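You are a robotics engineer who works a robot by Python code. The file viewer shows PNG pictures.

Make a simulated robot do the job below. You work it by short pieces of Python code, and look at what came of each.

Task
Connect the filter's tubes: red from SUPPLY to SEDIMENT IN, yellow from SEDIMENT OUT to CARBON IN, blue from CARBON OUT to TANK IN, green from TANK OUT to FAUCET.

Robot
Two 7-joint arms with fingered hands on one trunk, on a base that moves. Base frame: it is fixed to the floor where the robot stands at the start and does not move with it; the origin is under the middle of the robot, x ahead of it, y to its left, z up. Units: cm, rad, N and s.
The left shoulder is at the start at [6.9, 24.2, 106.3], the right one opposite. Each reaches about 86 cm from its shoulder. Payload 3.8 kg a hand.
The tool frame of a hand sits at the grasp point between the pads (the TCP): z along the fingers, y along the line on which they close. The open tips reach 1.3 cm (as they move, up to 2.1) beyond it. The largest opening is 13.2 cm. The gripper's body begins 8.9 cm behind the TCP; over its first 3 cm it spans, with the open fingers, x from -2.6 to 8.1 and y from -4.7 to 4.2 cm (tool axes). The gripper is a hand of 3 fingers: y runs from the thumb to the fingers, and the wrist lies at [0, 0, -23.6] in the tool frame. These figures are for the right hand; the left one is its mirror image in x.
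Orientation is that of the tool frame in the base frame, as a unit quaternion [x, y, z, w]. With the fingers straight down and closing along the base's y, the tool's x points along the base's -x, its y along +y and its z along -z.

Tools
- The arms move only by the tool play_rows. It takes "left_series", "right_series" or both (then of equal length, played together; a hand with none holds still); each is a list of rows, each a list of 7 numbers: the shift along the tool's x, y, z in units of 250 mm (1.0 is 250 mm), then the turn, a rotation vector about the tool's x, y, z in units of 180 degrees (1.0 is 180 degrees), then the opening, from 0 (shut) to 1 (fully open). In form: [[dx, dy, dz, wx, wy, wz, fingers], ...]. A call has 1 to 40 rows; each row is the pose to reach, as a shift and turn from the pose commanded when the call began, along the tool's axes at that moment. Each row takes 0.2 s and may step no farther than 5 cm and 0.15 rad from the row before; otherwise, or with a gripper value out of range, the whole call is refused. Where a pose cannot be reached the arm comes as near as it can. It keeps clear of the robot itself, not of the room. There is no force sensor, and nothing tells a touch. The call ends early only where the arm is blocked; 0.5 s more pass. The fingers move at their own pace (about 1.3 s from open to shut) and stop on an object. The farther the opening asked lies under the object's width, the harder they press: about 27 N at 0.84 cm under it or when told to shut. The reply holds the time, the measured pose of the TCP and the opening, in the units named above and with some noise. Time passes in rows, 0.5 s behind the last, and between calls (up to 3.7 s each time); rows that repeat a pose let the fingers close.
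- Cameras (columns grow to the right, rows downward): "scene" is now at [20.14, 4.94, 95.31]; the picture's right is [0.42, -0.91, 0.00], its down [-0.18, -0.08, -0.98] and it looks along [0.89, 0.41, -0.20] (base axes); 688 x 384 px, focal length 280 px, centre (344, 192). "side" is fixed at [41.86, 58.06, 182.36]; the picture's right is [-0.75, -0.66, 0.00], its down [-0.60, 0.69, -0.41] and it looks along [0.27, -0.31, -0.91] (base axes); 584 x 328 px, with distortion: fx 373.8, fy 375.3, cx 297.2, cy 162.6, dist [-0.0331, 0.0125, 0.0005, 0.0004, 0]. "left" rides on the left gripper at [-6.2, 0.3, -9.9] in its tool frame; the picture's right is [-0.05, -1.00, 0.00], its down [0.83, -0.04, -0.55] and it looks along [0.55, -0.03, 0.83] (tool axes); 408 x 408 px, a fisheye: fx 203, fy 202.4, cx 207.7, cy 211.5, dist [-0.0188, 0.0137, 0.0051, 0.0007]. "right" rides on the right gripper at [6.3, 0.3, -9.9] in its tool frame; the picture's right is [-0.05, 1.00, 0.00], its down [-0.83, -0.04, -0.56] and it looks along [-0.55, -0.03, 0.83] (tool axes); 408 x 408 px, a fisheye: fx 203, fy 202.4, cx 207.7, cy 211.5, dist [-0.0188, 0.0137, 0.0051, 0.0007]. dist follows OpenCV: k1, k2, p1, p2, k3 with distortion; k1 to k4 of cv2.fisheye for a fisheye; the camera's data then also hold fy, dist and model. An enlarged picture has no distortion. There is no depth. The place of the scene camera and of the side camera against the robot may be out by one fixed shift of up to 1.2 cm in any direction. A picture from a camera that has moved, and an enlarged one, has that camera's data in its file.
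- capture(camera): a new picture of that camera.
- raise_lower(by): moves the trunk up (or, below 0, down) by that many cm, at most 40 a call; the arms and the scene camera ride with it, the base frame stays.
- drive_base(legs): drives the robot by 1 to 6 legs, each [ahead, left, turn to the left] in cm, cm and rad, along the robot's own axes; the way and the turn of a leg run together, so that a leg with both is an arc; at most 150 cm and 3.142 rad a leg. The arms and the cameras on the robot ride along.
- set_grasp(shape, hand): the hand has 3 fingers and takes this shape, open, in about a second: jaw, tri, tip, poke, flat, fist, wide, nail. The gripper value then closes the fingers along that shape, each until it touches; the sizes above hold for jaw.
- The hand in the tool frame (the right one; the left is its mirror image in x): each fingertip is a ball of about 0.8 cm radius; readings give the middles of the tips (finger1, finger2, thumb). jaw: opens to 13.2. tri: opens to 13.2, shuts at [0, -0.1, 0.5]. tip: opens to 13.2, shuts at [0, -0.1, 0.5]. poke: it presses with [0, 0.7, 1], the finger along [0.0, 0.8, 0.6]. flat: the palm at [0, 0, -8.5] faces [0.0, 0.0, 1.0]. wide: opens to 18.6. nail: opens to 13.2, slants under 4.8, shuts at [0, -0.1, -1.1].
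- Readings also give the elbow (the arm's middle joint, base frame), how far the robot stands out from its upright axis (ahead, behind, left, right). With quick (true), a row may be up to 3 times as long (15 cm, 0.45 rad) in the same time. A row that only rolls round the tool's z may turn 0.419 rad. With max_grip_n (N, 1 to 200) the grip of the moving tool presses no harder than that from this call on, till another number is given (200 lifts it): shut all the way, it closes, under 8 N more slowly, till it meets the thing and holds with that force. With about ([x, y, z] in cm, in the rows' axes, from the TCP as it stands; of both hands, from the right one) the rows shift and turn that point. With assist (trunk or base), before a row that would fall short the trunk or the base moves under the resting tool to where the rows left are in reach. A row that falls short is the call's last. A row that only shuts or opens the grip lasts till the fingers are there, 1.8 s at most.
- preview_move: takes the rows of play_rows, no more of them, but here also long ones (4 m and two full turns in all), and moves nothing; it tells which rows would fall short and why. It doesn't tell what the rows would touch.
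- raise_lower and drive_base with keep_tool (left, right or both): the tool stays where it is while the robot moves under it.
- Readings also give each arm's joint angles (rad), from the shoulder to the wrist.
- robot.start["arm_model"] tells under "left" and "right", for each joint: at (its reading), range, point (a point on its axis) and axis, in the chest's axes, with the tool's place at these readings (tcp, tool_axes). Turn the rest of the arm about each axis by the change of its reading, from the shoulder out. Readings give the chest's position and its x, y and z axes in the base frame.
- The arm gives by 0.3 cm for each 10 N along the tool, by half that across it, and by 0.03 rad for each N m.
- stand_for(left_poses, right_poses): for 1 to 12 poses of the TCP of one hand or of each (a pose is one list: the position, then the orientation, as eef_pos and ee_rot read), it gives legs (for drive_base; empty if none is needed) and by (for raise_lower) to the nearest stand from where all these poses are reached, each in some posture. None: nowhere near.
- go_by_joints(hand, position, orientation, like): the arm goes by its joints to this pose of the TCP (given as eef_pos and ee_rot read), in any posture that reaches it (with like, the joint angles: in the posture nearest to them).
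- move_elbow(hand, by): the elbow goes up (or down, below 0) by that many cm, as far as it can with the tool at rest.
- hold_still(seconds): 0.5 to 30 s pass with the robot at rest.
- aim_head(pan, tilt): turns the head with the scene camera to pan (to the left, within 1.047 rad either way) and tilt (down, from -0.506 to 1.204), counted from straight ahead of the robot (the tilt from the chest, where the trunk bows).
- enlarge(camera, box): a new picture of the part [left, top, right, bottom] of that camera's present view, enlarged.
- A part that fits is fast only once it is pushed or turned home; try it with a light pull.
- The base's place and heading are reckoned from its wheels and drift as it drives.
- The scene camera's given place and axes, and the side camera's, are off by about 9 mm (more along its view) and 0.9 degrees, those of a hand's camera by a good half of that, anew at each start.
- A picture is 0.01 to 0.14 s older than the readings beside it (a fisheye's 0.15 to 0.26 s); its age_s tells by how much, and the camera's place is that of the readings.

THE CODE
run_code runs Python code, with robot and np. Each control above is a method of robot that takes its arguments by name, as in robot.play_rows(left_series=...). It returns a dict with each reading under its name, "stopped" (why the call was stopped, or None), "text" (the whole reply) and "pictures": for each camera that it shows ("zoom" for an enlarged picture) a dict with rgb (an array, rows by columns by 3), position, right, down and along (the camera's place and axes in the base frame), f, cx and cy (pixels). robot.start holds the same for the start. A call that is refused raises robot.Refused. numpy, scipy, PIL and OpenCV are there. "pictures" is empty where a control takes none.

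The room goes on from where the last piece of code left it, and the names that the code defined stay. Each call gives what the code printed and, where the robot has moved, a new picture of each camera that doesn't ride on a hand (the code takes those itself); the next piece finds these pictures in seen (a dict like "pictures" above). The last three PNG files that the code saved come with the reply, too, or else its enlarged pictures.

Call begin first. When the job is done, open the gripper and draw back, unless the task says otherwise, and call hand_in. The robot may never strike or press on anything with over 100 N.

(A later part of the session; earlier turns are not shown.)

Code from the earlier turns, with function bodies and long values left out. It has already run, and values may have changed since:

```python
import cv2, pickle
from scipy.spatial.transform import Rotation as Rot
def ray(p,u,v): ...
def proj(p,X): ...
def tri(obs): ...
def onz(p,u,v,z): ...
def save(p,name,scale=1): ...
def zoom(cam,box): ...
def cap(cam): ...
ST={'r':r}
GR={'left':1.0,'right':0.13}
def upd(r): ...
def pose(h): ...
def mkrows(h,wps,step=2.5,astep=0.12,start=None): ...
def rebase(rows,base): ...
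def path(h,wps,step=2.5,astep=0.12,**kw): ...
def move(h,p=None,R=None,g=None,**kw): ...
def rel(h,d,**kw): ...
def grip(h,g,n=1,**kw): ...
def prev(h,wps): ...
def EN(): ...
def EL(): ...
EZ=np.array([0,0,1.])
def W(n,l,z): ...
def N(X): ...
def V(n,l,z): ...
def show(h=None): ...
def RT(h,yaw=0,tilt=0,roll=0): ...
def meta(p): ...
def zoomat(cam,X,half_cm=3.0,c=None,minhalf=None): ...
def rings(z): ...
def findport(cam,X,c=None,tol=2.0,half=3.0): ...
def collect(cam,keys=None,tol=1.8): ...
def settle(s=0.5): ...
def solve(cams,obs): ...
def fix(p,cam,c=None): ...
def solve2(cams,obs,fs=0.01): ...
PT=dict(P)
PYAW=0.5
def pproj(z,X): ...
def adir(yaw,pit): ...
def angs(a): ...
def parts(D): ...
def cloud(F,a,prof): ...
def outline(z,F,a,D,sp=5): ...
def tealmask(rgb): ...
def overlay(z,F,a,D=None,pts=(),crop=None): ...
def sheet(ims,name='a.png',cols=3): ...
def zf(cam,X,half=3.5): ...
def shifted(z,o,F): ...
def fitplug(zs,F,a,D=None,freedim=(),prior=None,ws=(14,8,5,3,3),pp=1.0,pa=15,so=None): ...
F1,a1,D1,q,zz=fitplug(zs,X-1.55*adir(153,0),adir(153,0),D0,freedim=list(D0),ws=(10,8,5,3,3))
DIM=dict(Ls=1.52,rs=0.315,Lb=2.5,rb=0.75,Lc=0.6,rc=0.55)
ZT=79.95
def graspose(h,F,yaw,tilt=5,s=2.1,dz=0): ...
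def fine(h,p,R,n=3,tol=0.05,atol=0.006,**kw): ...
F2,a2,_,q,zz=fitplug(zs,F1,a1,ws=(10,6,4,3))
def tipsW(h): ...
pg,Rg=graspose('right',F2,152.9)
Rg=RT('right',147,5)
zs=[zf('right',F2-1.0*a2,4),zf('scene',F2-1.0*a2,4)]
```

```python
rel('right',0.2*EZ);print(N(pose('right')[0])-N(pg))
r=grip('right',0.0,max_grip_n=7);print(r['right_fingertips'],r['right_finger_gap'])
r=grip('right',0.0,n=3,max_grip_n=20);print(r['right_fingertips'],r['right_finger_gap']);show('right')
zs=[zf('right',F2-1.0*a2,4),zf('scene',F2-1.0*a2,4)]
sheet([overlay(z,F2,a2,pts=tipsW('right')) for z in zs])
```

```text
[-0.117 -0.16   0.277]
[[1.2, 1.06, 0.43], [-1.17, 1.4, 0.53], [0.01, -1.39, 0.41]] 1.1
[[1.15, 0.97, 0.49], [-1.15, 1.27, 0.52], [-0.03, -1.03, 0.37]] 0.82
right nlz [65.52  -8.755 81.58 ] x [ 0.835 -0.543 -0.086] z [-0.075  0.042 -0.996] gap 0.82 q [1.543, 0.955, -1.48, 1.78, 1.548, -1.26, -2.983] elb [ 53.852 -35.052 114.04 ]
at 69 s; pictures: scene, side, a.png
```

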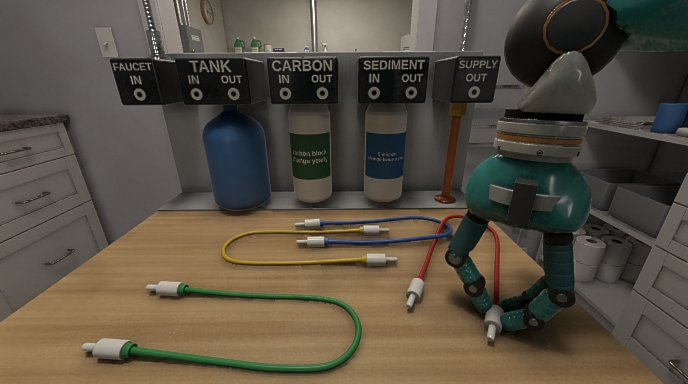

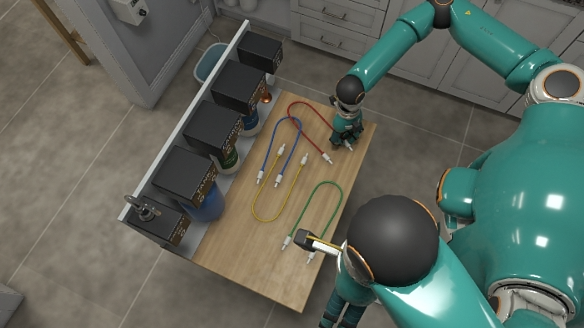

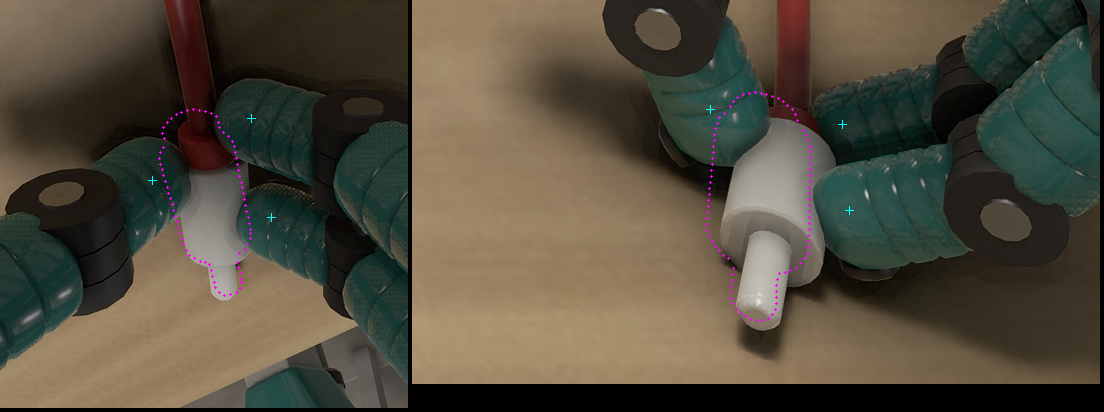

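```python
r=rel('right',1.5*EZ,step=0.5);print(r['right_fingertips'],r['right_finger_gap'])
r=settle(1.0);print(r['right_fingertips'],r['right_finger_gap'])
zs=[zf('right',F2-1.0*a2+1.2*EZ,4),zf('scene',F2-1.0*a2+1.2*EZ,4)]
sheet([overlay(z,None,a2,pts=tipsW('right')) for z in zs])
```

```text
[[1.26, 1.06, 0.43], [-1.15, 1.27, 0.52], [-0.03, -1.03, 0.37]] 0.69
[[1.19, 0.78, 0.2], [-1.27, 0.85, 0.33], [0.02, -0.56, 0.19]] 0.59
at 71 s; pictures: scene, side, a.png
```

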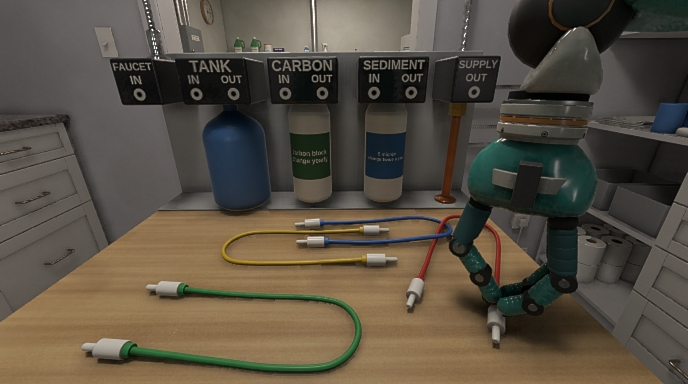

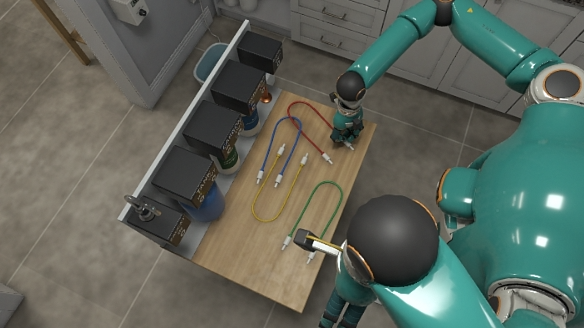

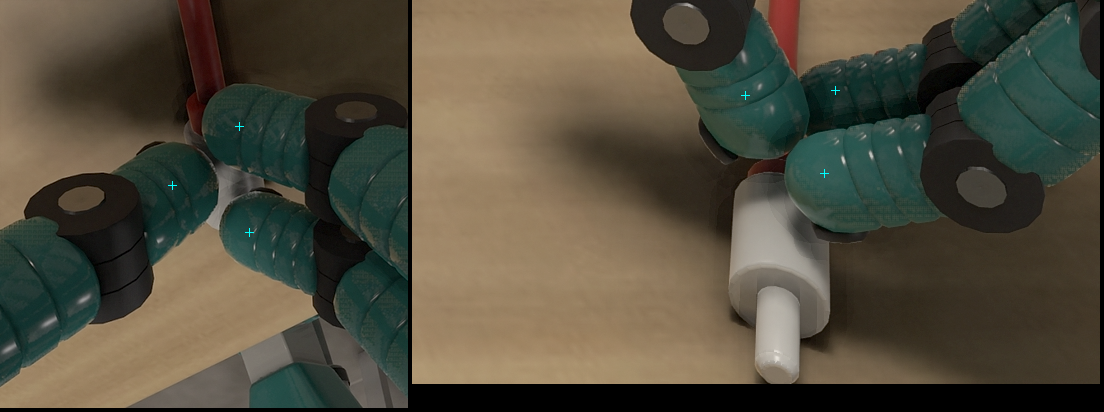

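```python
grip('right',0.25)
move('right',W(66,-8,90),RT('right',140,0))
r=upd(robot.set_grasp(shape='nail',hand='right'));GR['right']=1.0
move('right',W(62,2,102),RT('right',0,0),g=0.12);settle();show('right');print(ST['r']['right_fingertips'])
upd(robot.aim_head(pan=0,tilt=0.1));settle()
p,R=pose('right')
z1=zf('scene',p+1.5*EZ,3.2);z2=zf('right',p+1*EZ,3)
sheet([cv2.resize(overlay(z,None,None,pts=tipsW('right')+[p]),None,fx=1.4,fy=1.4) for z in (z1,z2)])
print(z1['f'],N(z1['position']))
```

```text
right nlz [ 62.121   2.271 101.87 ] x [-1.     0.006  0.   ] z [ 0.  0. -1.] gap 1.56 q [2.042, 0.827, -1.426, 1.852, 1.876, -1.471, -0.119] elb [ 55.591 -26.874 127.74 ]
[[1.16, 1.63, -1.08], [-1.2, 1.63, -1.11], [0.0, -1.7, -1.17]]
1127.8000062957728 [ 43.828   5.711 106.143]
at 81 s; pictures: scene, side, a.png
```

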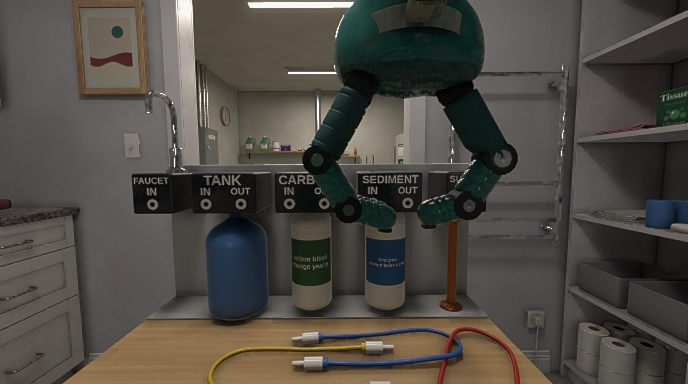

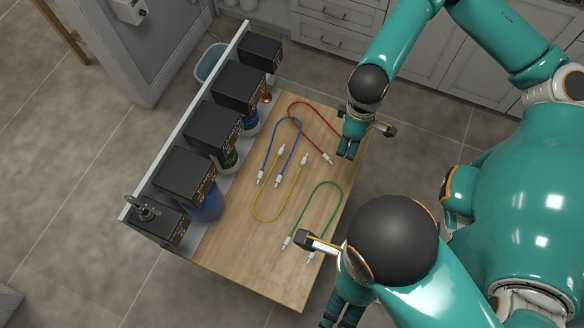

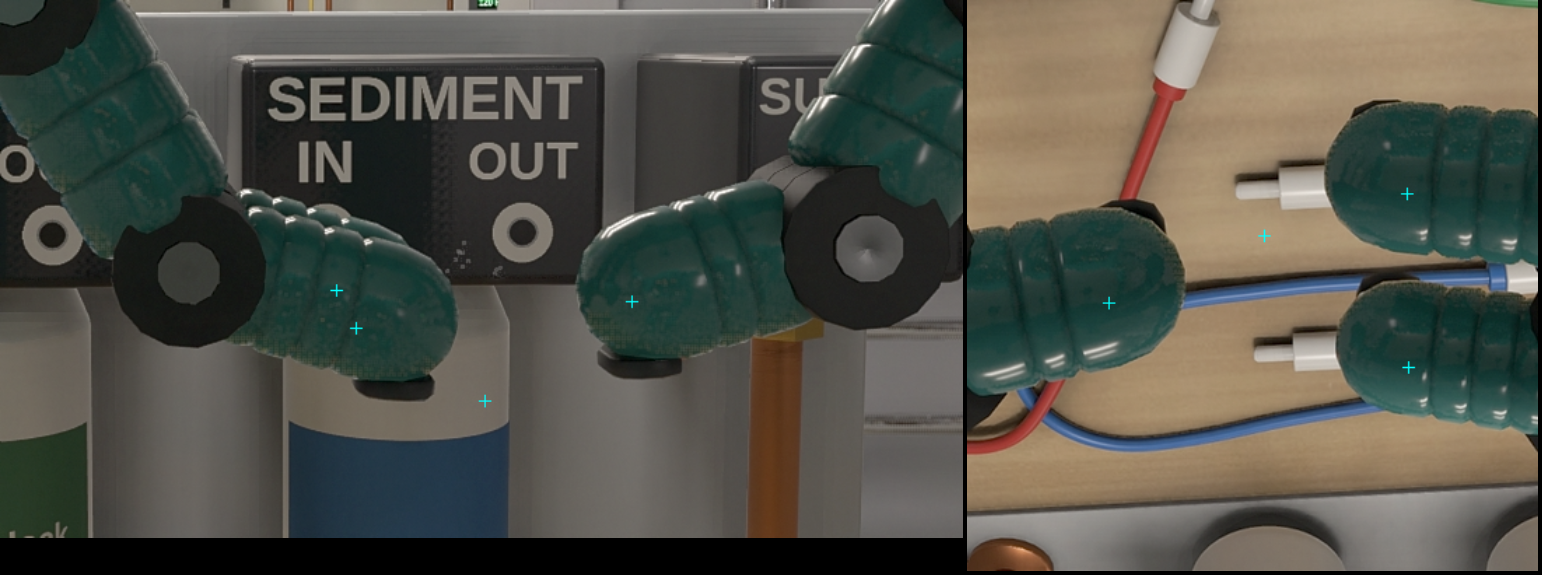

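```python
move('right',W(66,5.7,102),RT('right',90,0));settle();show('right')
p,R=pose('right')
z1=zf('scene',p+4.5*EZ,6)
pts=[p+R.apply([x,0,z]) for x in (-2,2) for z in (0,-2,-4,-6,-8)]
sheet([cv2.resize(overlay(z1,None,None,pts=tipsW('right')+pts),None,fx=1.6,fy=1.6)])
```

```text
right nlz [ 66.014   5.521 102.   ] x [-0.002 -1.     0.002] z [-0.003 -0.002 -1.   ] gap 1.56 q [1.965, 0.675, -1.318, 1.616, 1.796, -1.587, -1.765] elb [ 57.317 -22.879 124.46 ]
at 84 s; pictures: scene, side, a.png
```

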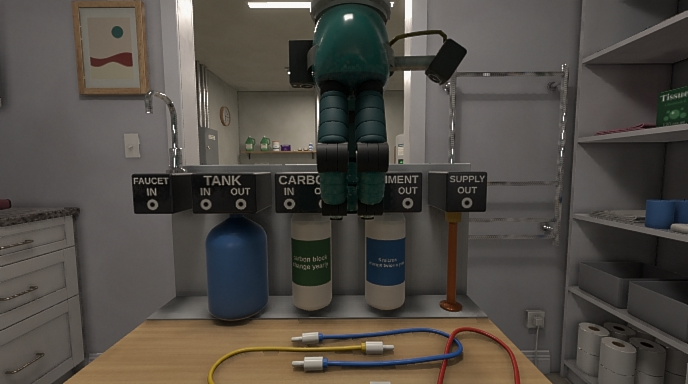

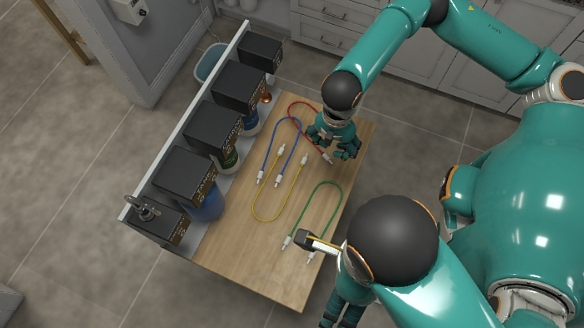

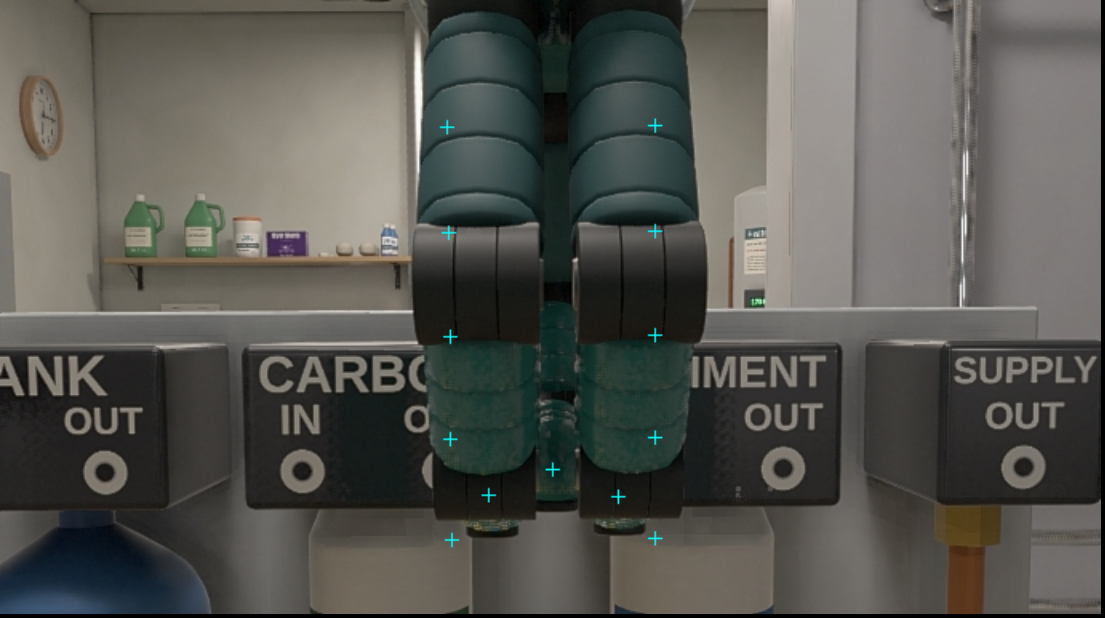

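```python
upd(robot.aim_head(pan=0,tilt=0.45))
path('right',[(W(65.5,-6,93),RT('right',110,0),0.21),(W(65.5,-8.6,86),RT('right',143,0))]);settle();show('right')
def ontable(F,a): return [(F[2]-80.75)/0.05,angs(a)[1]/2]
def measure_table(h,F,a,cams=None,ws=(16,10,6,4,3),name='a.png'):
    cams=cams or [h,'scene']
    zs=[zf(c,F-1.0*a,4) for c in cams];so=[0.03 if c==h else 0.25 for c,z in zip(cams,zs) if z is not None];zs=[z for z in zs if z is not None]
    F,a,_,q,zz=fitplug(zs,F,a,ws=ws,prior=ontable,so=so)
    print('plug',N(F),np.round(angs(a),1),q)
    sheet([overlay(z,F,a) for z in zz],name)
    return F,a
sc=fix(cap('scene'),'scene');
F3,a3=measure_table('right',F2+V(-0.4,-0.3,0),adir(150,0),ws=(24,16,10,6,4,3))
```

```text
right nlz [65.337 -8.57  86.05 ] x [ 0.803 -0.596 -0.001] z [ 0.002  0.004 -1.   ] gap 2.64 q [1.599, 0.988, -1.435, 1.888, 1.506, -1.342, -2.815] elb [ 53.52  -35.303 116.68 ]
plug [63.485 -8.039 80.755] [152.9   2.3] ([128, 126], 0.46, [-0.03, -0.01, 0.09, 0.23])
at 89 s; pictures: scene, side, a.png
```

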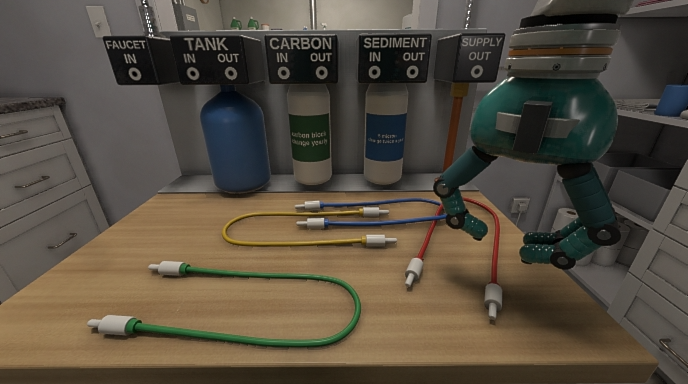

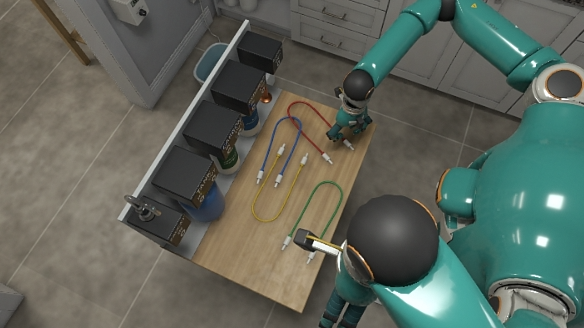

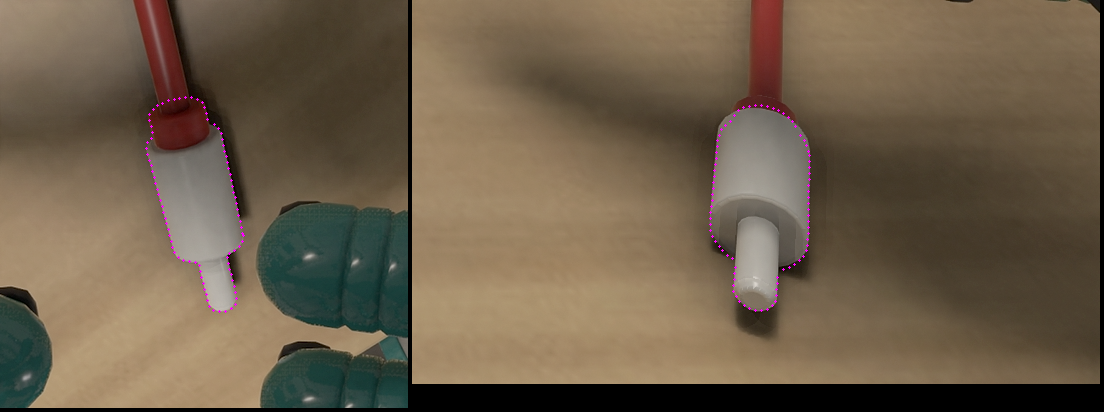

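```python
def touchdown(h,z0=80.35,zmin=79.3,dz=0.15):
    zs_=[pose(h)[0][2]];cmd=0
    while zs_[0]-cmd>zmin:
        rel(h,-dz*EZ);cmd+=dz;zs_.append(pose(h)[0][2])
        lag=cmd-(zs_[0]-zs_[-1])
        if lag>0.2: break
    print('touch',np.round(zs_,2),round(lag,2))
    return lag
def gpos(F,a,s,z):
    c=F-s*adir(angs(a)[0],0);c[2]=z;return c
Rg=RT('right',147,0);pg=gpos(F3,a3,2.0,80.4)
move('right',pg+2*EZ,Rg,step=1.5);print(fine('right',pg+2*EZ,Rg))
move('right',pg,Rg,step=0.7);print(fine('right',pg,Rg));show('right')
lag=touchdown('right')
rel('right',(lag-0.08)*EZ);show('right')
r=grip('right',0.0,max_grip_n=5);print(r['right_fingertips'],r['right_finger_gap'])
r=settle(1.0);print(r['right_fingertips'],r['right_finger_gap'])
zs=[zf('right',F3-1.0*a3,4),zf('scene',F3-1.0*a3,4)]
sheet([overlay(z,F3,a3,pts=tipsW('right')) for z in zs])
```

```text
(array([-0.002, -0.016, -0.03 ]), np.float64(0.2691013737115067))
(array([-0.026,  0.107,  0.02 ]), np.float64(0.5163783907035829))
right nlz [65.24  -8.844 80.42 ] x [ 0.842 -0.539  0.003] z [-0.001 -0.006 -1.   ] gap 2.64 q [1.51, 0.939, -1.482, 1.841, 1.403, -1.274, -2.882] elb [ 53.874 -34.492 113.25 ]
touch [80.42 80.31 80.19 79.99 79.92 79.78 79.75] 0.23
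right nlz [65.169 -8.8   79.76 ] x [ 0.842 -0.539  0.003] z [-0.001 -0.006 -1.   ] gap 2.66 q [1.499, 0.934, -1.487, 1.834, 1.391, -1.267, -2.883] elb [ 53.985 -34.769 112.93 ]
[[1.23, 1.39, -1.09], [-1.26, 1.53, -1.2], [0.04, -1.72, -1.23]] 1.6
[[1.27, 1.1, -1.07], [-1.24, 1.31, -0.98], [-0.11, -1.66, -1.24]] 0.98
at 99 s; pictures: scene, side, a.png
```

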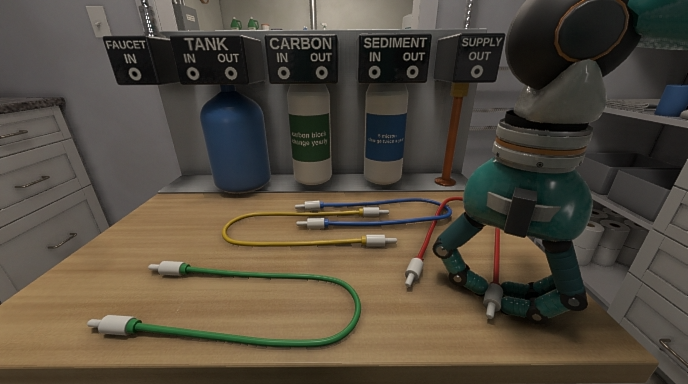

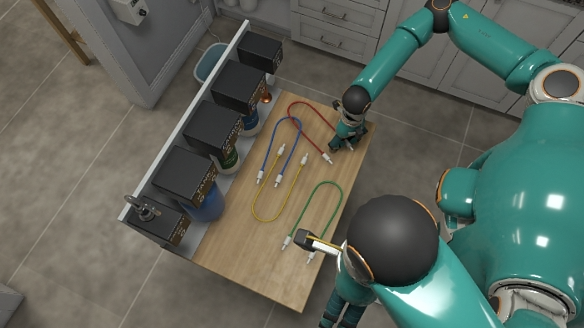

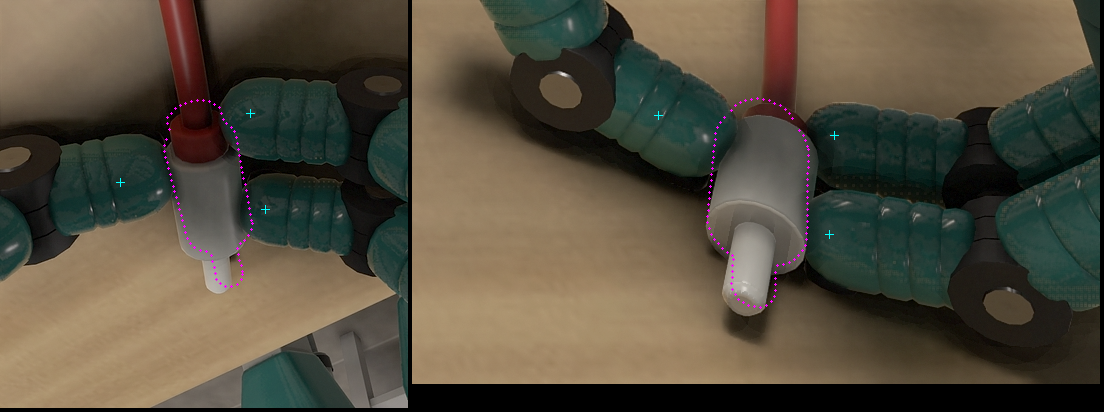

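```python
def fing(h='right'): print(ST['r'][h+'_fingertips'],ST['r'][h+'_finger_gap'])
settle(1.0);fing()
r=rel('right',3*EZ,step=0.8);fing()
r=settle(1.0);fing()
p,R=pose('right')
def guess(h,s=1.95):
    p,R=pose(h);a=R.apply([-1 if h=='right' else 1,0,0]);return p+R.apply([0,0,-1.0])+s*a,a
Fg,ag=guess('right')
zs=[zf('right',Fg-1.0*ag,4),zf('scene',Fg-1.0*ag,4)]
Fh,ah,_,q,zz=fitplug(zs,Fg,ag,ws=(16,10,6,4,3),so=[0.03,0.2])
print(R.inv().apply(Fh-p),R.inv().apply(ah),q)
sheet([overlay(z,Fh,ah,pts=tipsW('right')) for z in zz])
```

```text
[[1.27, 1.1, -1.07], [-1.24, 1.31, -0.98], [-0.11, -1.66, -1.24]] 0.98
[[1.18, 1.03, -1.1], [-1.17, 1.18, -1.08], [-0.11, -1.66, -1.24]] 0.84
[[1.18, 1.03, -1.1], [-1.17, 1.18, -1.08], [-0.11, -1.66, -1.24]] 0.84
[-1.963  0.02  -0.968] [-0.992 -0.012 -0.128] ([75, 90], 0.34, [-0.01, -0.0, 0.07, 0.03])
at 102 s; pictures: scene, side, a.png
```

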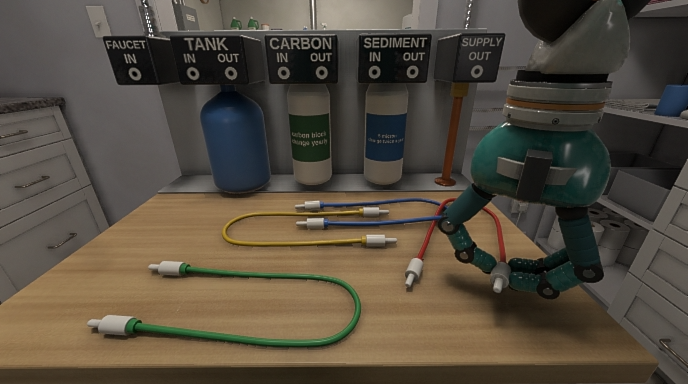

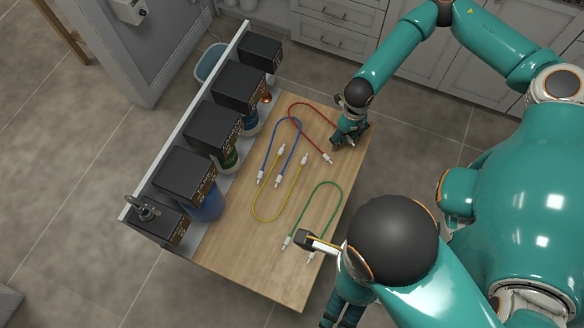

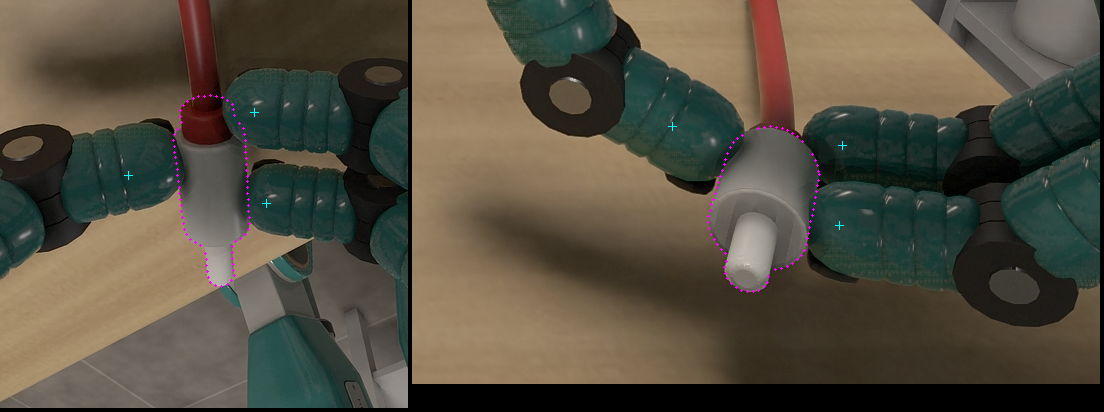

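```python
def inhand(h,cams=None,F=None,a=None,ws=(16,10,6,4,3),name='a.png',so=None,extra=[]):
    cams=cams or [h,'scene'];p,R=pose(h)
    if F is None: F=p+R.apply(HF[h]);a=R.apply(HA[h])
    zs=[zf(c,F-1.0*a,4) for c in cams];so=[0.03 if c==h else 0.15 for c,z in zip(cams,zs) if z is not None];zs=[z for z in zs if z is not None]
    F,a,_,q,zz=fitplug(zs,F,a,ws=ws,so=so,pp=0.3,pa=6)
    HF[h]=R.inv().apply(F-p);HA[h]=R.inv().apply(a)
    print('in hand F',HF[h],'a',HA[h],'| world',N(F),np.round(angs(a),1),q,ST['r'][h+'_fingertips'])
    if name: sheet([overlay(z,F,a) for z in zz]+extra,name)
    return F,a
HF={'right':R.inv().apply(Fh-p)};HA={'right':R.inv().apply(ah)}
for f_ in (10,16,27):
    grip('right',0.0,n=3,max_grip_n=f_);settle(1.0);inhand('right')
```

```text
in hand F [-1.971  0.033 -0.988] a [-0.989 -0.026 -0.145] | world [63.345 -7.922 83.723] [145.8   8.2] ([76, 85], 0.42, [-0.02, -0.0, 0.06, 0.02]) [[1.18, 0.91, -1.08], [-1.24, 1.08, -1.11], [0.0, -1.53, -1.16]]
in hand F [-1.959  0.042 -1.004] a [-0.989 -0.026 -0.143] | world [63.351 -7.936 83.739] [145.8   8. ] ([74, 84], 0.37, [-0.01, -0.0, 0.06, 0.05]) [[1.18, 0.91, -1.08], [-1.24, 1.08, -1.11], [-0.08, -1.41, -1.15]]
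in hand F [-1.979  0.044 -0.962] a [-0.99  -0.027 -0.139] | world [63.333 -7.927 83.697] [145.8   7.8] ([72, 83], 0.39, [-0.01, -0.0, 0.06, 0.02]) [[1.18, 0.91, -1.08], [-1.24, 1.08, -1.11], [-0.08, -1.41, -1.15]]
at 107 s; pictures: scene, side, a.png
```

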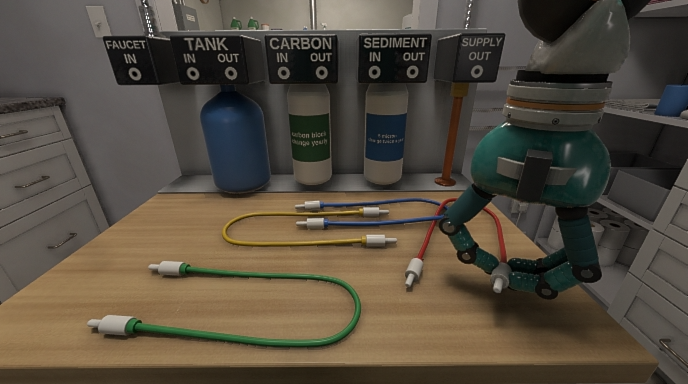

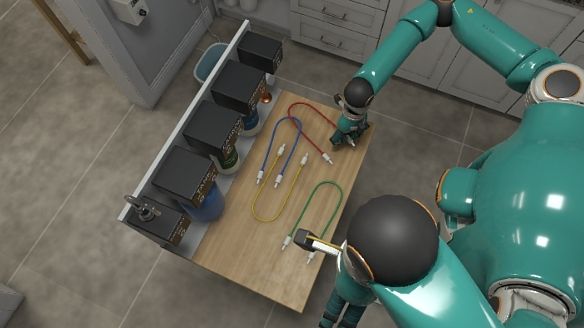

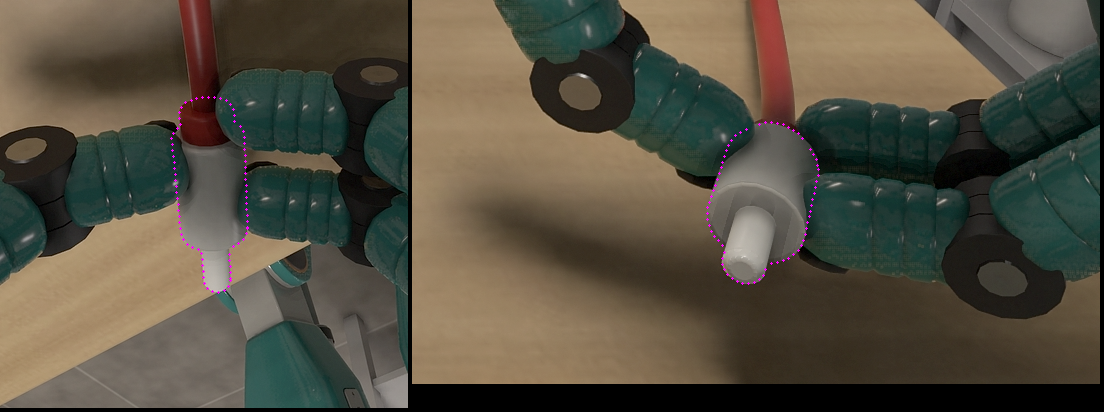

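```python
p,R=pose('right')
grip('right',0.0,n=2,max_grip_n=5)
move('right',np.r_[p[:2],80.15],RT('right',147,0),step=0.8)
grip('right',0.17);settle();fing()
F3,a3=measure_table('right',np.r_[Fh[:2],80.75],adir(146,0),name='b.png')
Rg=RT('right',147,3);c=gpos(F3,a3,2.1,81.3);pg=c-Rg.apply([0,0,-1.1])
print(fine('right',pg,Rg));
lag=touchdown('right')
rel('right',(lag-0.1)*EZ);show('right')
grip('right',0.0,max_grip_n=8);fing();settle(1.0);fing()
grip('right',0.0,n=4,max_grip_n=25);settle(1.0);fing()
Fg,ag=guess('right',2.1);inhand('right',F=Fg,a=adir(146,0),name='c.png')
rel('right',3*EZ,step=0.8);settle(1.5);inhand('right')
```

```text
[[1.15, 1.96, -0.89], [-1.11, 1.96, -1.17], [0.03, -2.2, -1.18]] 2.23
plug [63.474 -8.126 80.798] [151.8   0.6] ([106, 121], 0.35, [-0.04, -0.0, 0.03, 0.15])
(array([ 0.073, -0.137,  0.058]), np.float64(0.18404352777627322))
touch [80.26 79.99 79.95 79.7  79.83 79.64 79.65] 0.29
right nlz [65.465 -9.189 79.67 ] x [ 0.839 -0.542 -0.049] z [-0.04   0.028 -0.999] gap 2.27 q [1.496, 0.946, -1.477, 1.796, 1.459, -1.248, -2.95] elb [ 53.744 -34.997 112.97 ]
[[1.22, 1.19, -1.11], [-1.24, 1.34, -0.87], [-0.01, -1.48, -1.19]] 1.26
[[1.18, 1.0, -1.21], [-1.19, 1.27, -1.12], [-0.01, -1.4, -1.24]] 1.1
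[[1.19, 0.95, -1.29], [-1.21, 1.14, -1.11], [-0.04, -1.32, -1.49]] 0.85
in hand F [-2.286  0.065 -1.079] a [-0.997 -0.073  0.013] | world [63.539 -8.111 80.822] [143.    2.3] ([66, 106], 0.63, [-0.02, -0.0, -0.08, 0.2]) [[1.19, 0.95, -1.29], [-1.21, 1.14, -1.11], [-0.04, -1.32, -1.49]]
in hand F [-2.227 -0.032 -0.991] a [-0.997 -0.07   0.018] | world [63.518 -7.906 83.531] [143.1   2.1] ([71, 97], 0.51, [-0.03, -0.01, 0.1, 0.14]) [[1.12, 0.93, -1.11], [-1.24, 1.26, -1.05], [-0.06, -1.35, -1.35]]
at 123 s; pictures: scene, side, b.png, c.png, a.png
```

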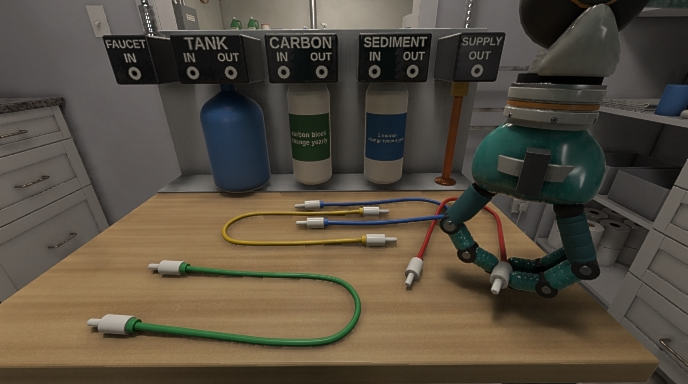

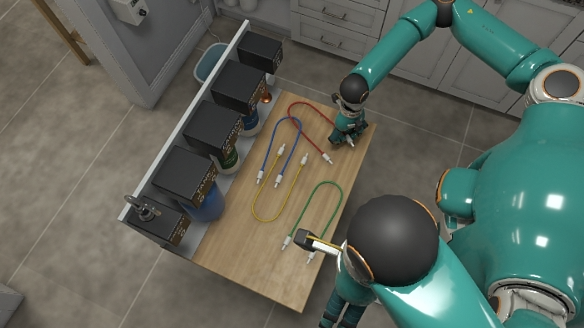

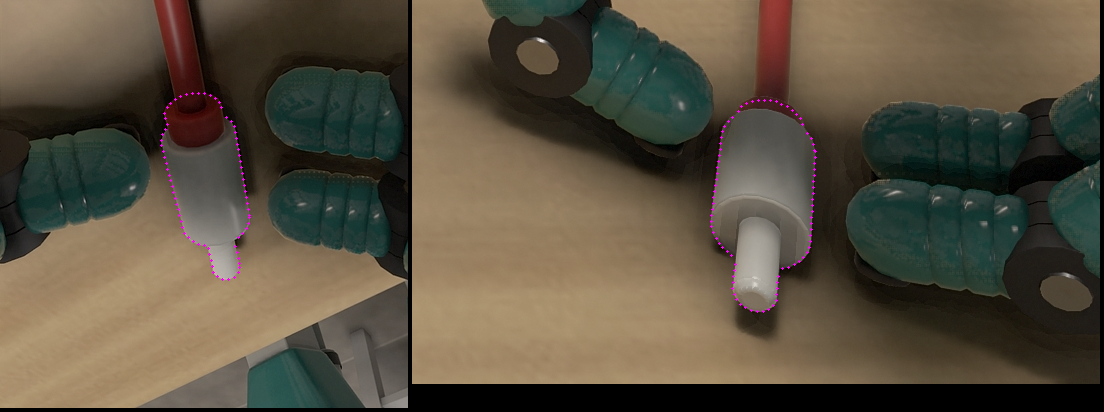

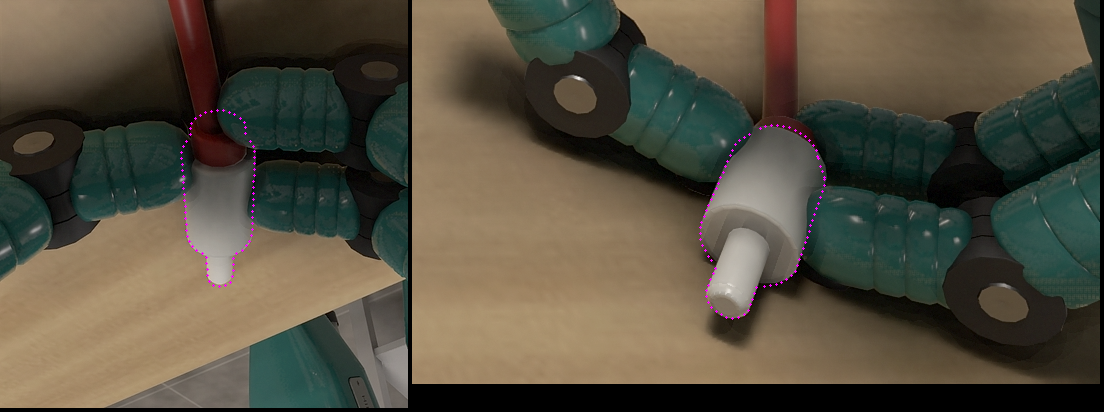

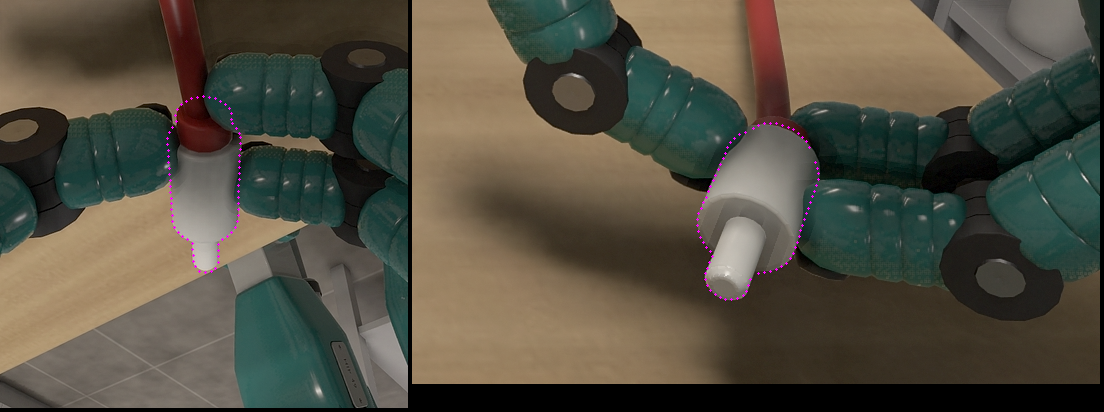

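```python
DIM['Lc']=0.48
path('right',[(W(66,-10,90),RT('right',140,2)),(W(70,-12,98),RT('right',75,0))],step=1.5,astep=0.1);settle(1.0);show('right')
upd(robot.aim_head(pan=-0.15,tilt=0.35));settle()
inhand('right')
```

```text
right nlz [ 70.04  -11.992  97.91 ] x [-0.261 -0.965  0.002] z [ 0.004 -0.003 -1.   ] gap 0.7 q [1.789, 1.089, -1.361, 1.744, 1.735, -1.513, -1.833] elb [ 52.551 -36.138 123.07 ]
in hand F [-2.125  0.047 -1.149] a [-0.997 -0.078 -0.008] | world [70.541 -9.935 99.055] [70.4  0.4] ([72, 107], 0.75, [-0.01, -0.01, -0.05, 0.06]) [[1.22, 0.9, -1.12], [-1.24, 1.26, -1.05], [-0.06, -1.35, -1.35]]
at 130 s; pictures: scene, side, a.png
```

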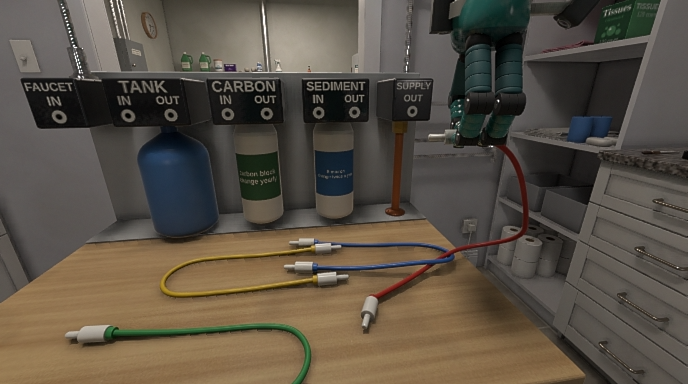

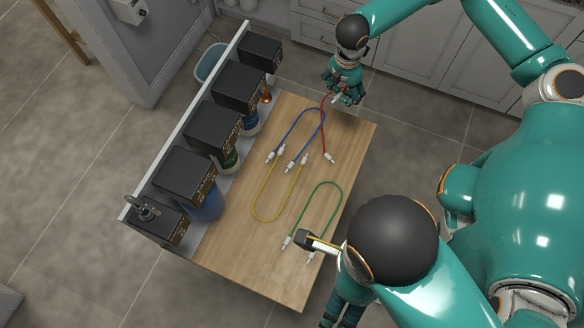

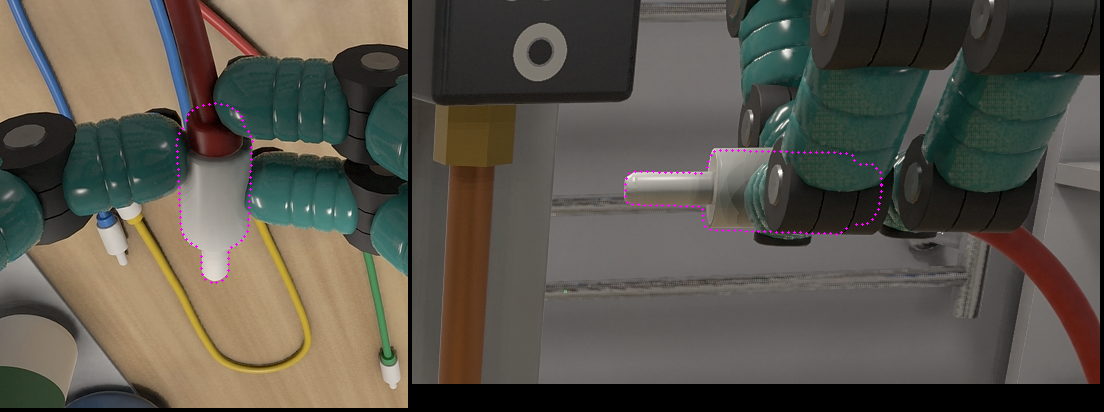

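```python
def align(u,v):
    c=np.cross(u,v);s=np.linalg.norm(c);return Rot.from_rotvec(c/max(s,1e-9)*np.arctan2(s,u@v))
def handfor(h,F,a,roll=0):
    y,pi_=angs(a);R=RT(h,y,0,roll);R=align(R.apply(HA[h]),a)*R
    return F-R.apply(HF[h]),R
AX=adir(PYAW,0)
def front(k,gap): return PT[k]-(gap+DIM['Ls'])*AX   # F such that the tip is `gap` before the port
p1,R1=handfor('right',front('Su',7),AX);p2,R2=handfor('right',front('Su',2),AX)
print(prev('right',[(p1,R1),(p2,R2)]))
path('right',[(p1,R1),(p2,R2)],step=1.5,astep=0.1);print(fine('right',p2,R2));settle(1.0);show('right')
def look(h,k,cams=None,half=3.5,name='a.png',fit=True,sc=1.4):
    cams=cams or [h,'scene'];p,R=pose(h);F=p+R.apply(HF[h]);a=R.apply(HA[h]);T=F+DIM['Ls']*a
    zs=[zf(c,(F+PT[k])/2-0.5*a,half) for c in cams]
    ims=[cv2.resize(overlay(z,F,a,pts=[PT[k],T]),None,fx=sc,fy=sc) for z in zs]
    for c,z in zip(cams,zs):
        u=pproj(z,PT[k])[0];s=z['f']/((PT[k]-z['position'])@z['along'])
        rs=[q for q in rings(z) if np.hypot(q[0]-u[0],q[1]-u[1])<0.8*s]
        print(c,'px/cm %.1f'%s,'ring off (cm)',np.round((np.median(np.array(rs)[:,:2],0)-u)/s,2) if rs else None)
    print('tip-port',N(T)-N(PT[k]),np.round(angs(a),1))
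    sheet(ims,name);return zs
zs=look('right','Su')
```

```text
every row is in reach
right fingertips at the last pose, as now bent (base frame): [[81.8, 12.7, 100.6], [83.9, 14.0, 100.5], [83.8, 11.2, 100.8]]
(array([-0.016, -0.073, -0.059]), np.float64(0.3058417581542245))
right nlz [ 83.099 -13.567  99.32 ] x [-0.996 -0.088  0.007] z [-0.008  0.003 -1.   ] gap 0.7 q [1.855, 0.789, -1.415, 0.965, 1.759, -1.59, -1.086] elb [ 56.843 -27.557 122.13 ]
right px/cm 48.2 ring off (cm) [0.01 0.03]
scene px/cm 37.1 ring off (cm) None
tip-port [-2.02  -0.069 -0.057] [0.6 0. ]
at 138 s; pictures: scene, side, a.png
```

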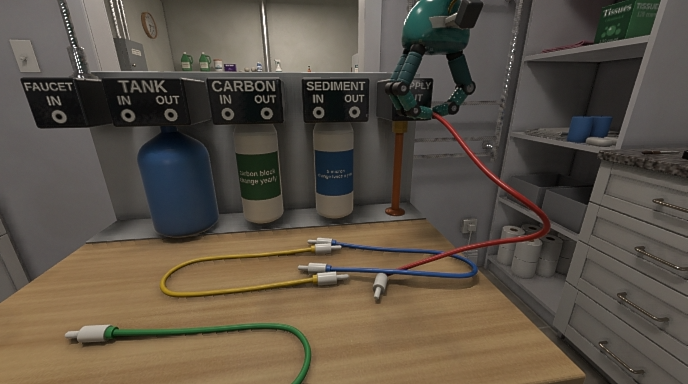

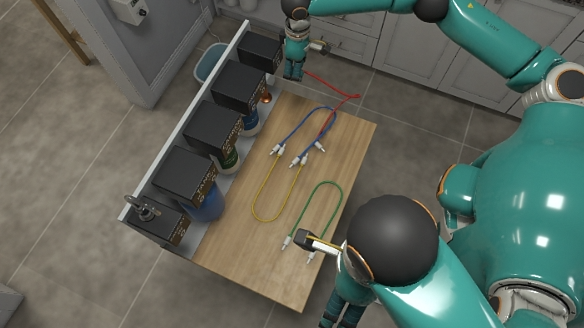

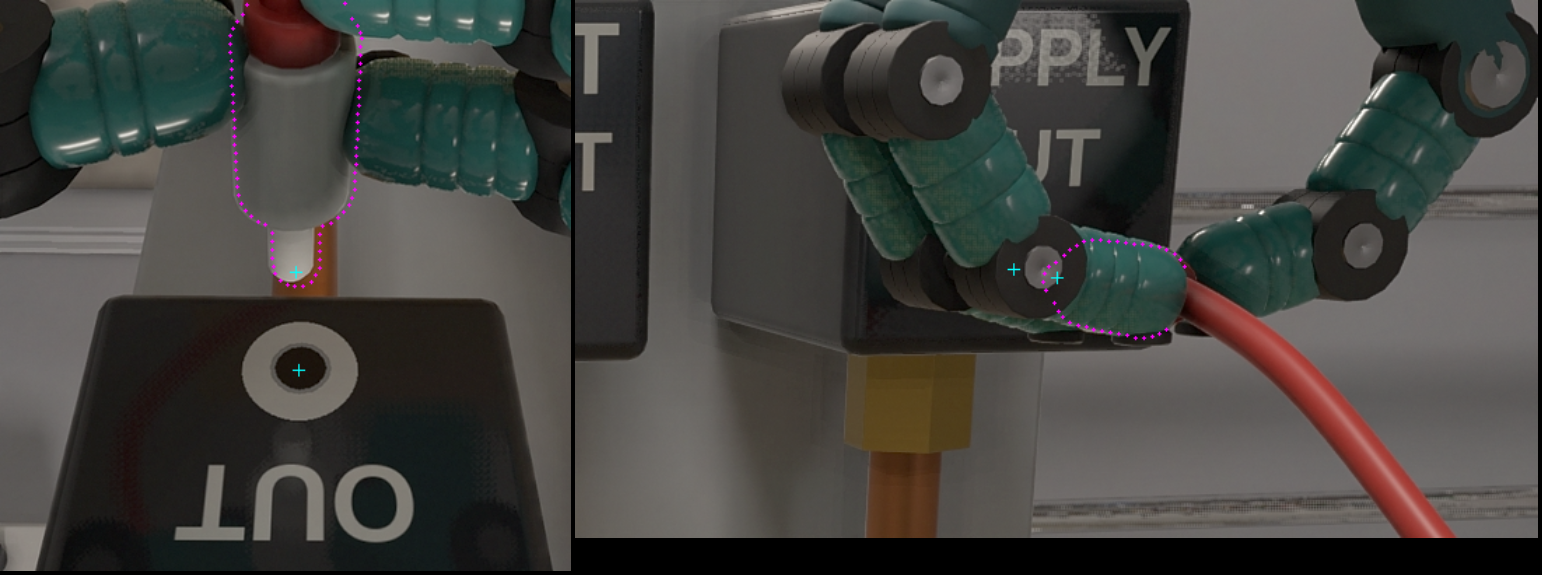

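```python
def outline(z,F,a,D,sp=5):
    pr=parts(D);CL=[cloud(F,a,p) for p in pr];P2=[pproj(z,c) for c in CL]
    H=[cv2.convexHull(p.astype(np.float32),returnPoints=False)[:,0] for p in P2]
    HP=[P2[k][H[k]].astype(np.float32) for k in range(3)]
    front=(z['position']-F)@a>0;back=(z['position']-(F-D['Lb']*a))@a<0
    cb=pproj(z,F-(D['Lb']+D['Lc'])*a)[0]
    out=[]
    for i in range(3):
        h=H[i];cen=P2[i][h].mean(0);acc=0
        for j in range(len(h)):
            i0,i1=h[j],h[(j+1)%len(h)];p0,p1=P2[i][i0],P2[i][i1];L=np.linalg.norm(p1-p0)
            if L<1e-6: continue
            n=np.array([p1[1]-p0[1],p0[0]-p1[0]])/L
            if n@(p0-cen)<0:n=-n
            while acc<L:
                t=acc/L;p=p0+(p1-p0)*t;acc+=sp
                ins=lambda k: cv2.pointPolygonTest(HP[k],(float(p[0]),float(p[1])),True)>-1.5
                if i==0 and (ins(2) or (ins(1) and not(front and max(i0,i1)>=0 and min(i0,i1)<144))): continue
                if i==1 and (ins(0) and front or ins(2) and back): continue
                if i==2 and (ins(1) and not back or min(i0,i1)>=48): continue
                out.append((i,i0,i1,t,p,n))
            acc-=L
    return out
h='right';p,R=pose(h);F=p+R.apply(HF[h]);a=R.apply(HA[h])
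z=zf('right',F-0.8*a,2.6)
def inhand_prior(h,zs_=0.08):
    p,R=pose(h);c0=HF[h]-1.3*HA[h]
    return lambda F,a: [(R.inv().apply(F-1.3*a-p)[2]-c0[2])/zs_]
Fm,am,_,q,zz=fitplug([z],F,a,ws=(14,10,6,4,3),so=[0.001],pp=0.3,pa=8,prior=inhand_prior(h))
print(R.inv().apply(Fm-p),R.inv().apply(am),angs(am),q)
z2=zf('side',F,4)
sheet([cv2.resize(overlay(z,F,a),None,fx=1.6,fy=1.6),cv2.resize(overlay(z,Fm,am),None,fx=1.6,fy=1.6)])
zz_=zf('scene',W(75,0,81),9);save(zz_,'b.png',1.4)
```

```text
[-2.264 -0.026 -1.003] [-0.996 -0.086  0.035] (0.11425846420905657, -2.421722451052506) ([152], 0.36, [-0.0, -0.0])
at 138 s; pictures: a.png, b.png
```

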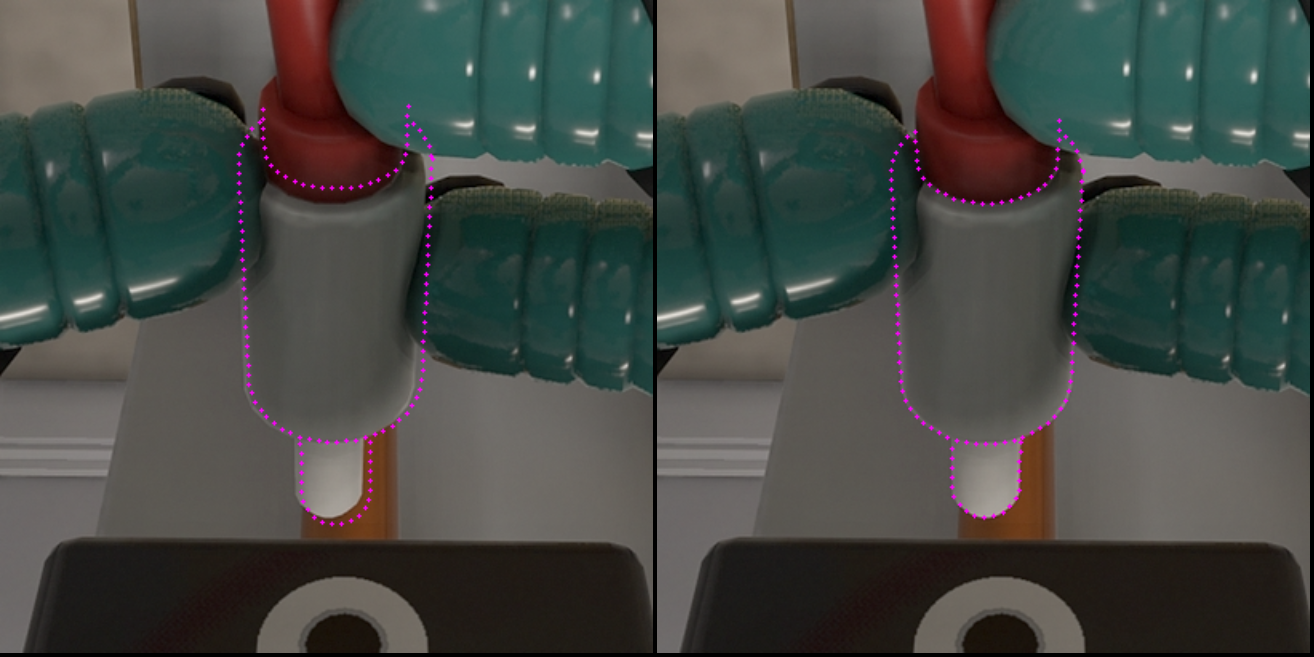

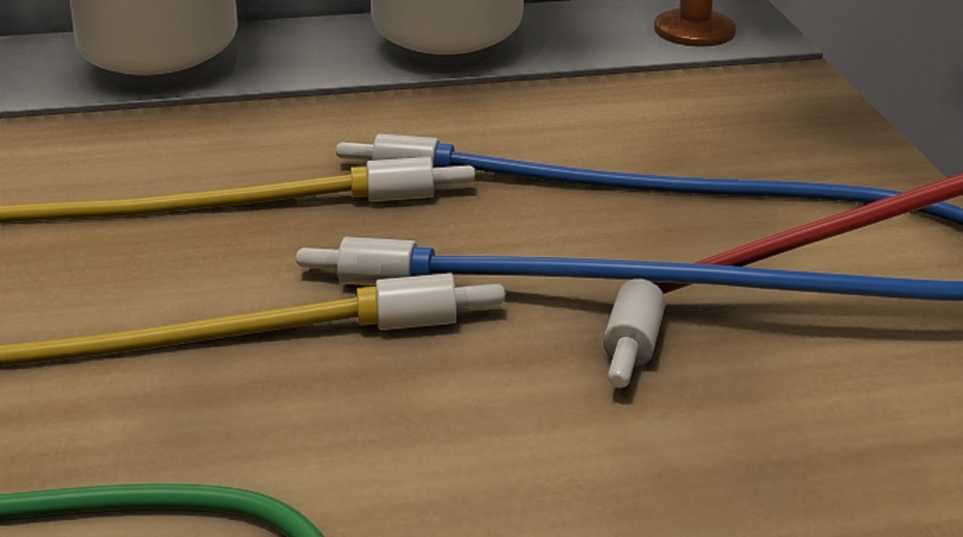

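```python
Fm_t=R.inv().apply(Fm-p);am_t=R.inv().apply(am)
HF['right']=np.array([-2.22,-0.025,-1.06]);HA['right']=np.array([-0.996,-0.086,0.025]);HA['right']/=np.linalg.norm(HA['right'])
p2,R2=handfor('right',front('Su',0.4),AX)
move('right',p2,R2,step=0.6);print(fine('right',p2,R2,n=4,tol=0.04));settle()
zs=look('right','Su',cams=['right','side'],half=2.5)
```

```text
(array([ 0.08 ,  0.047, -0.036]), np.float64(0.19360270606355184))
right px/cm 72.3 ring off (cm) None
side px/cm 22.0 ring off (cm) None
tip-port [-0.339  0.031 -0.004] [0.5 0.2]
at 142 s; pictures: scene, side, a.png
```

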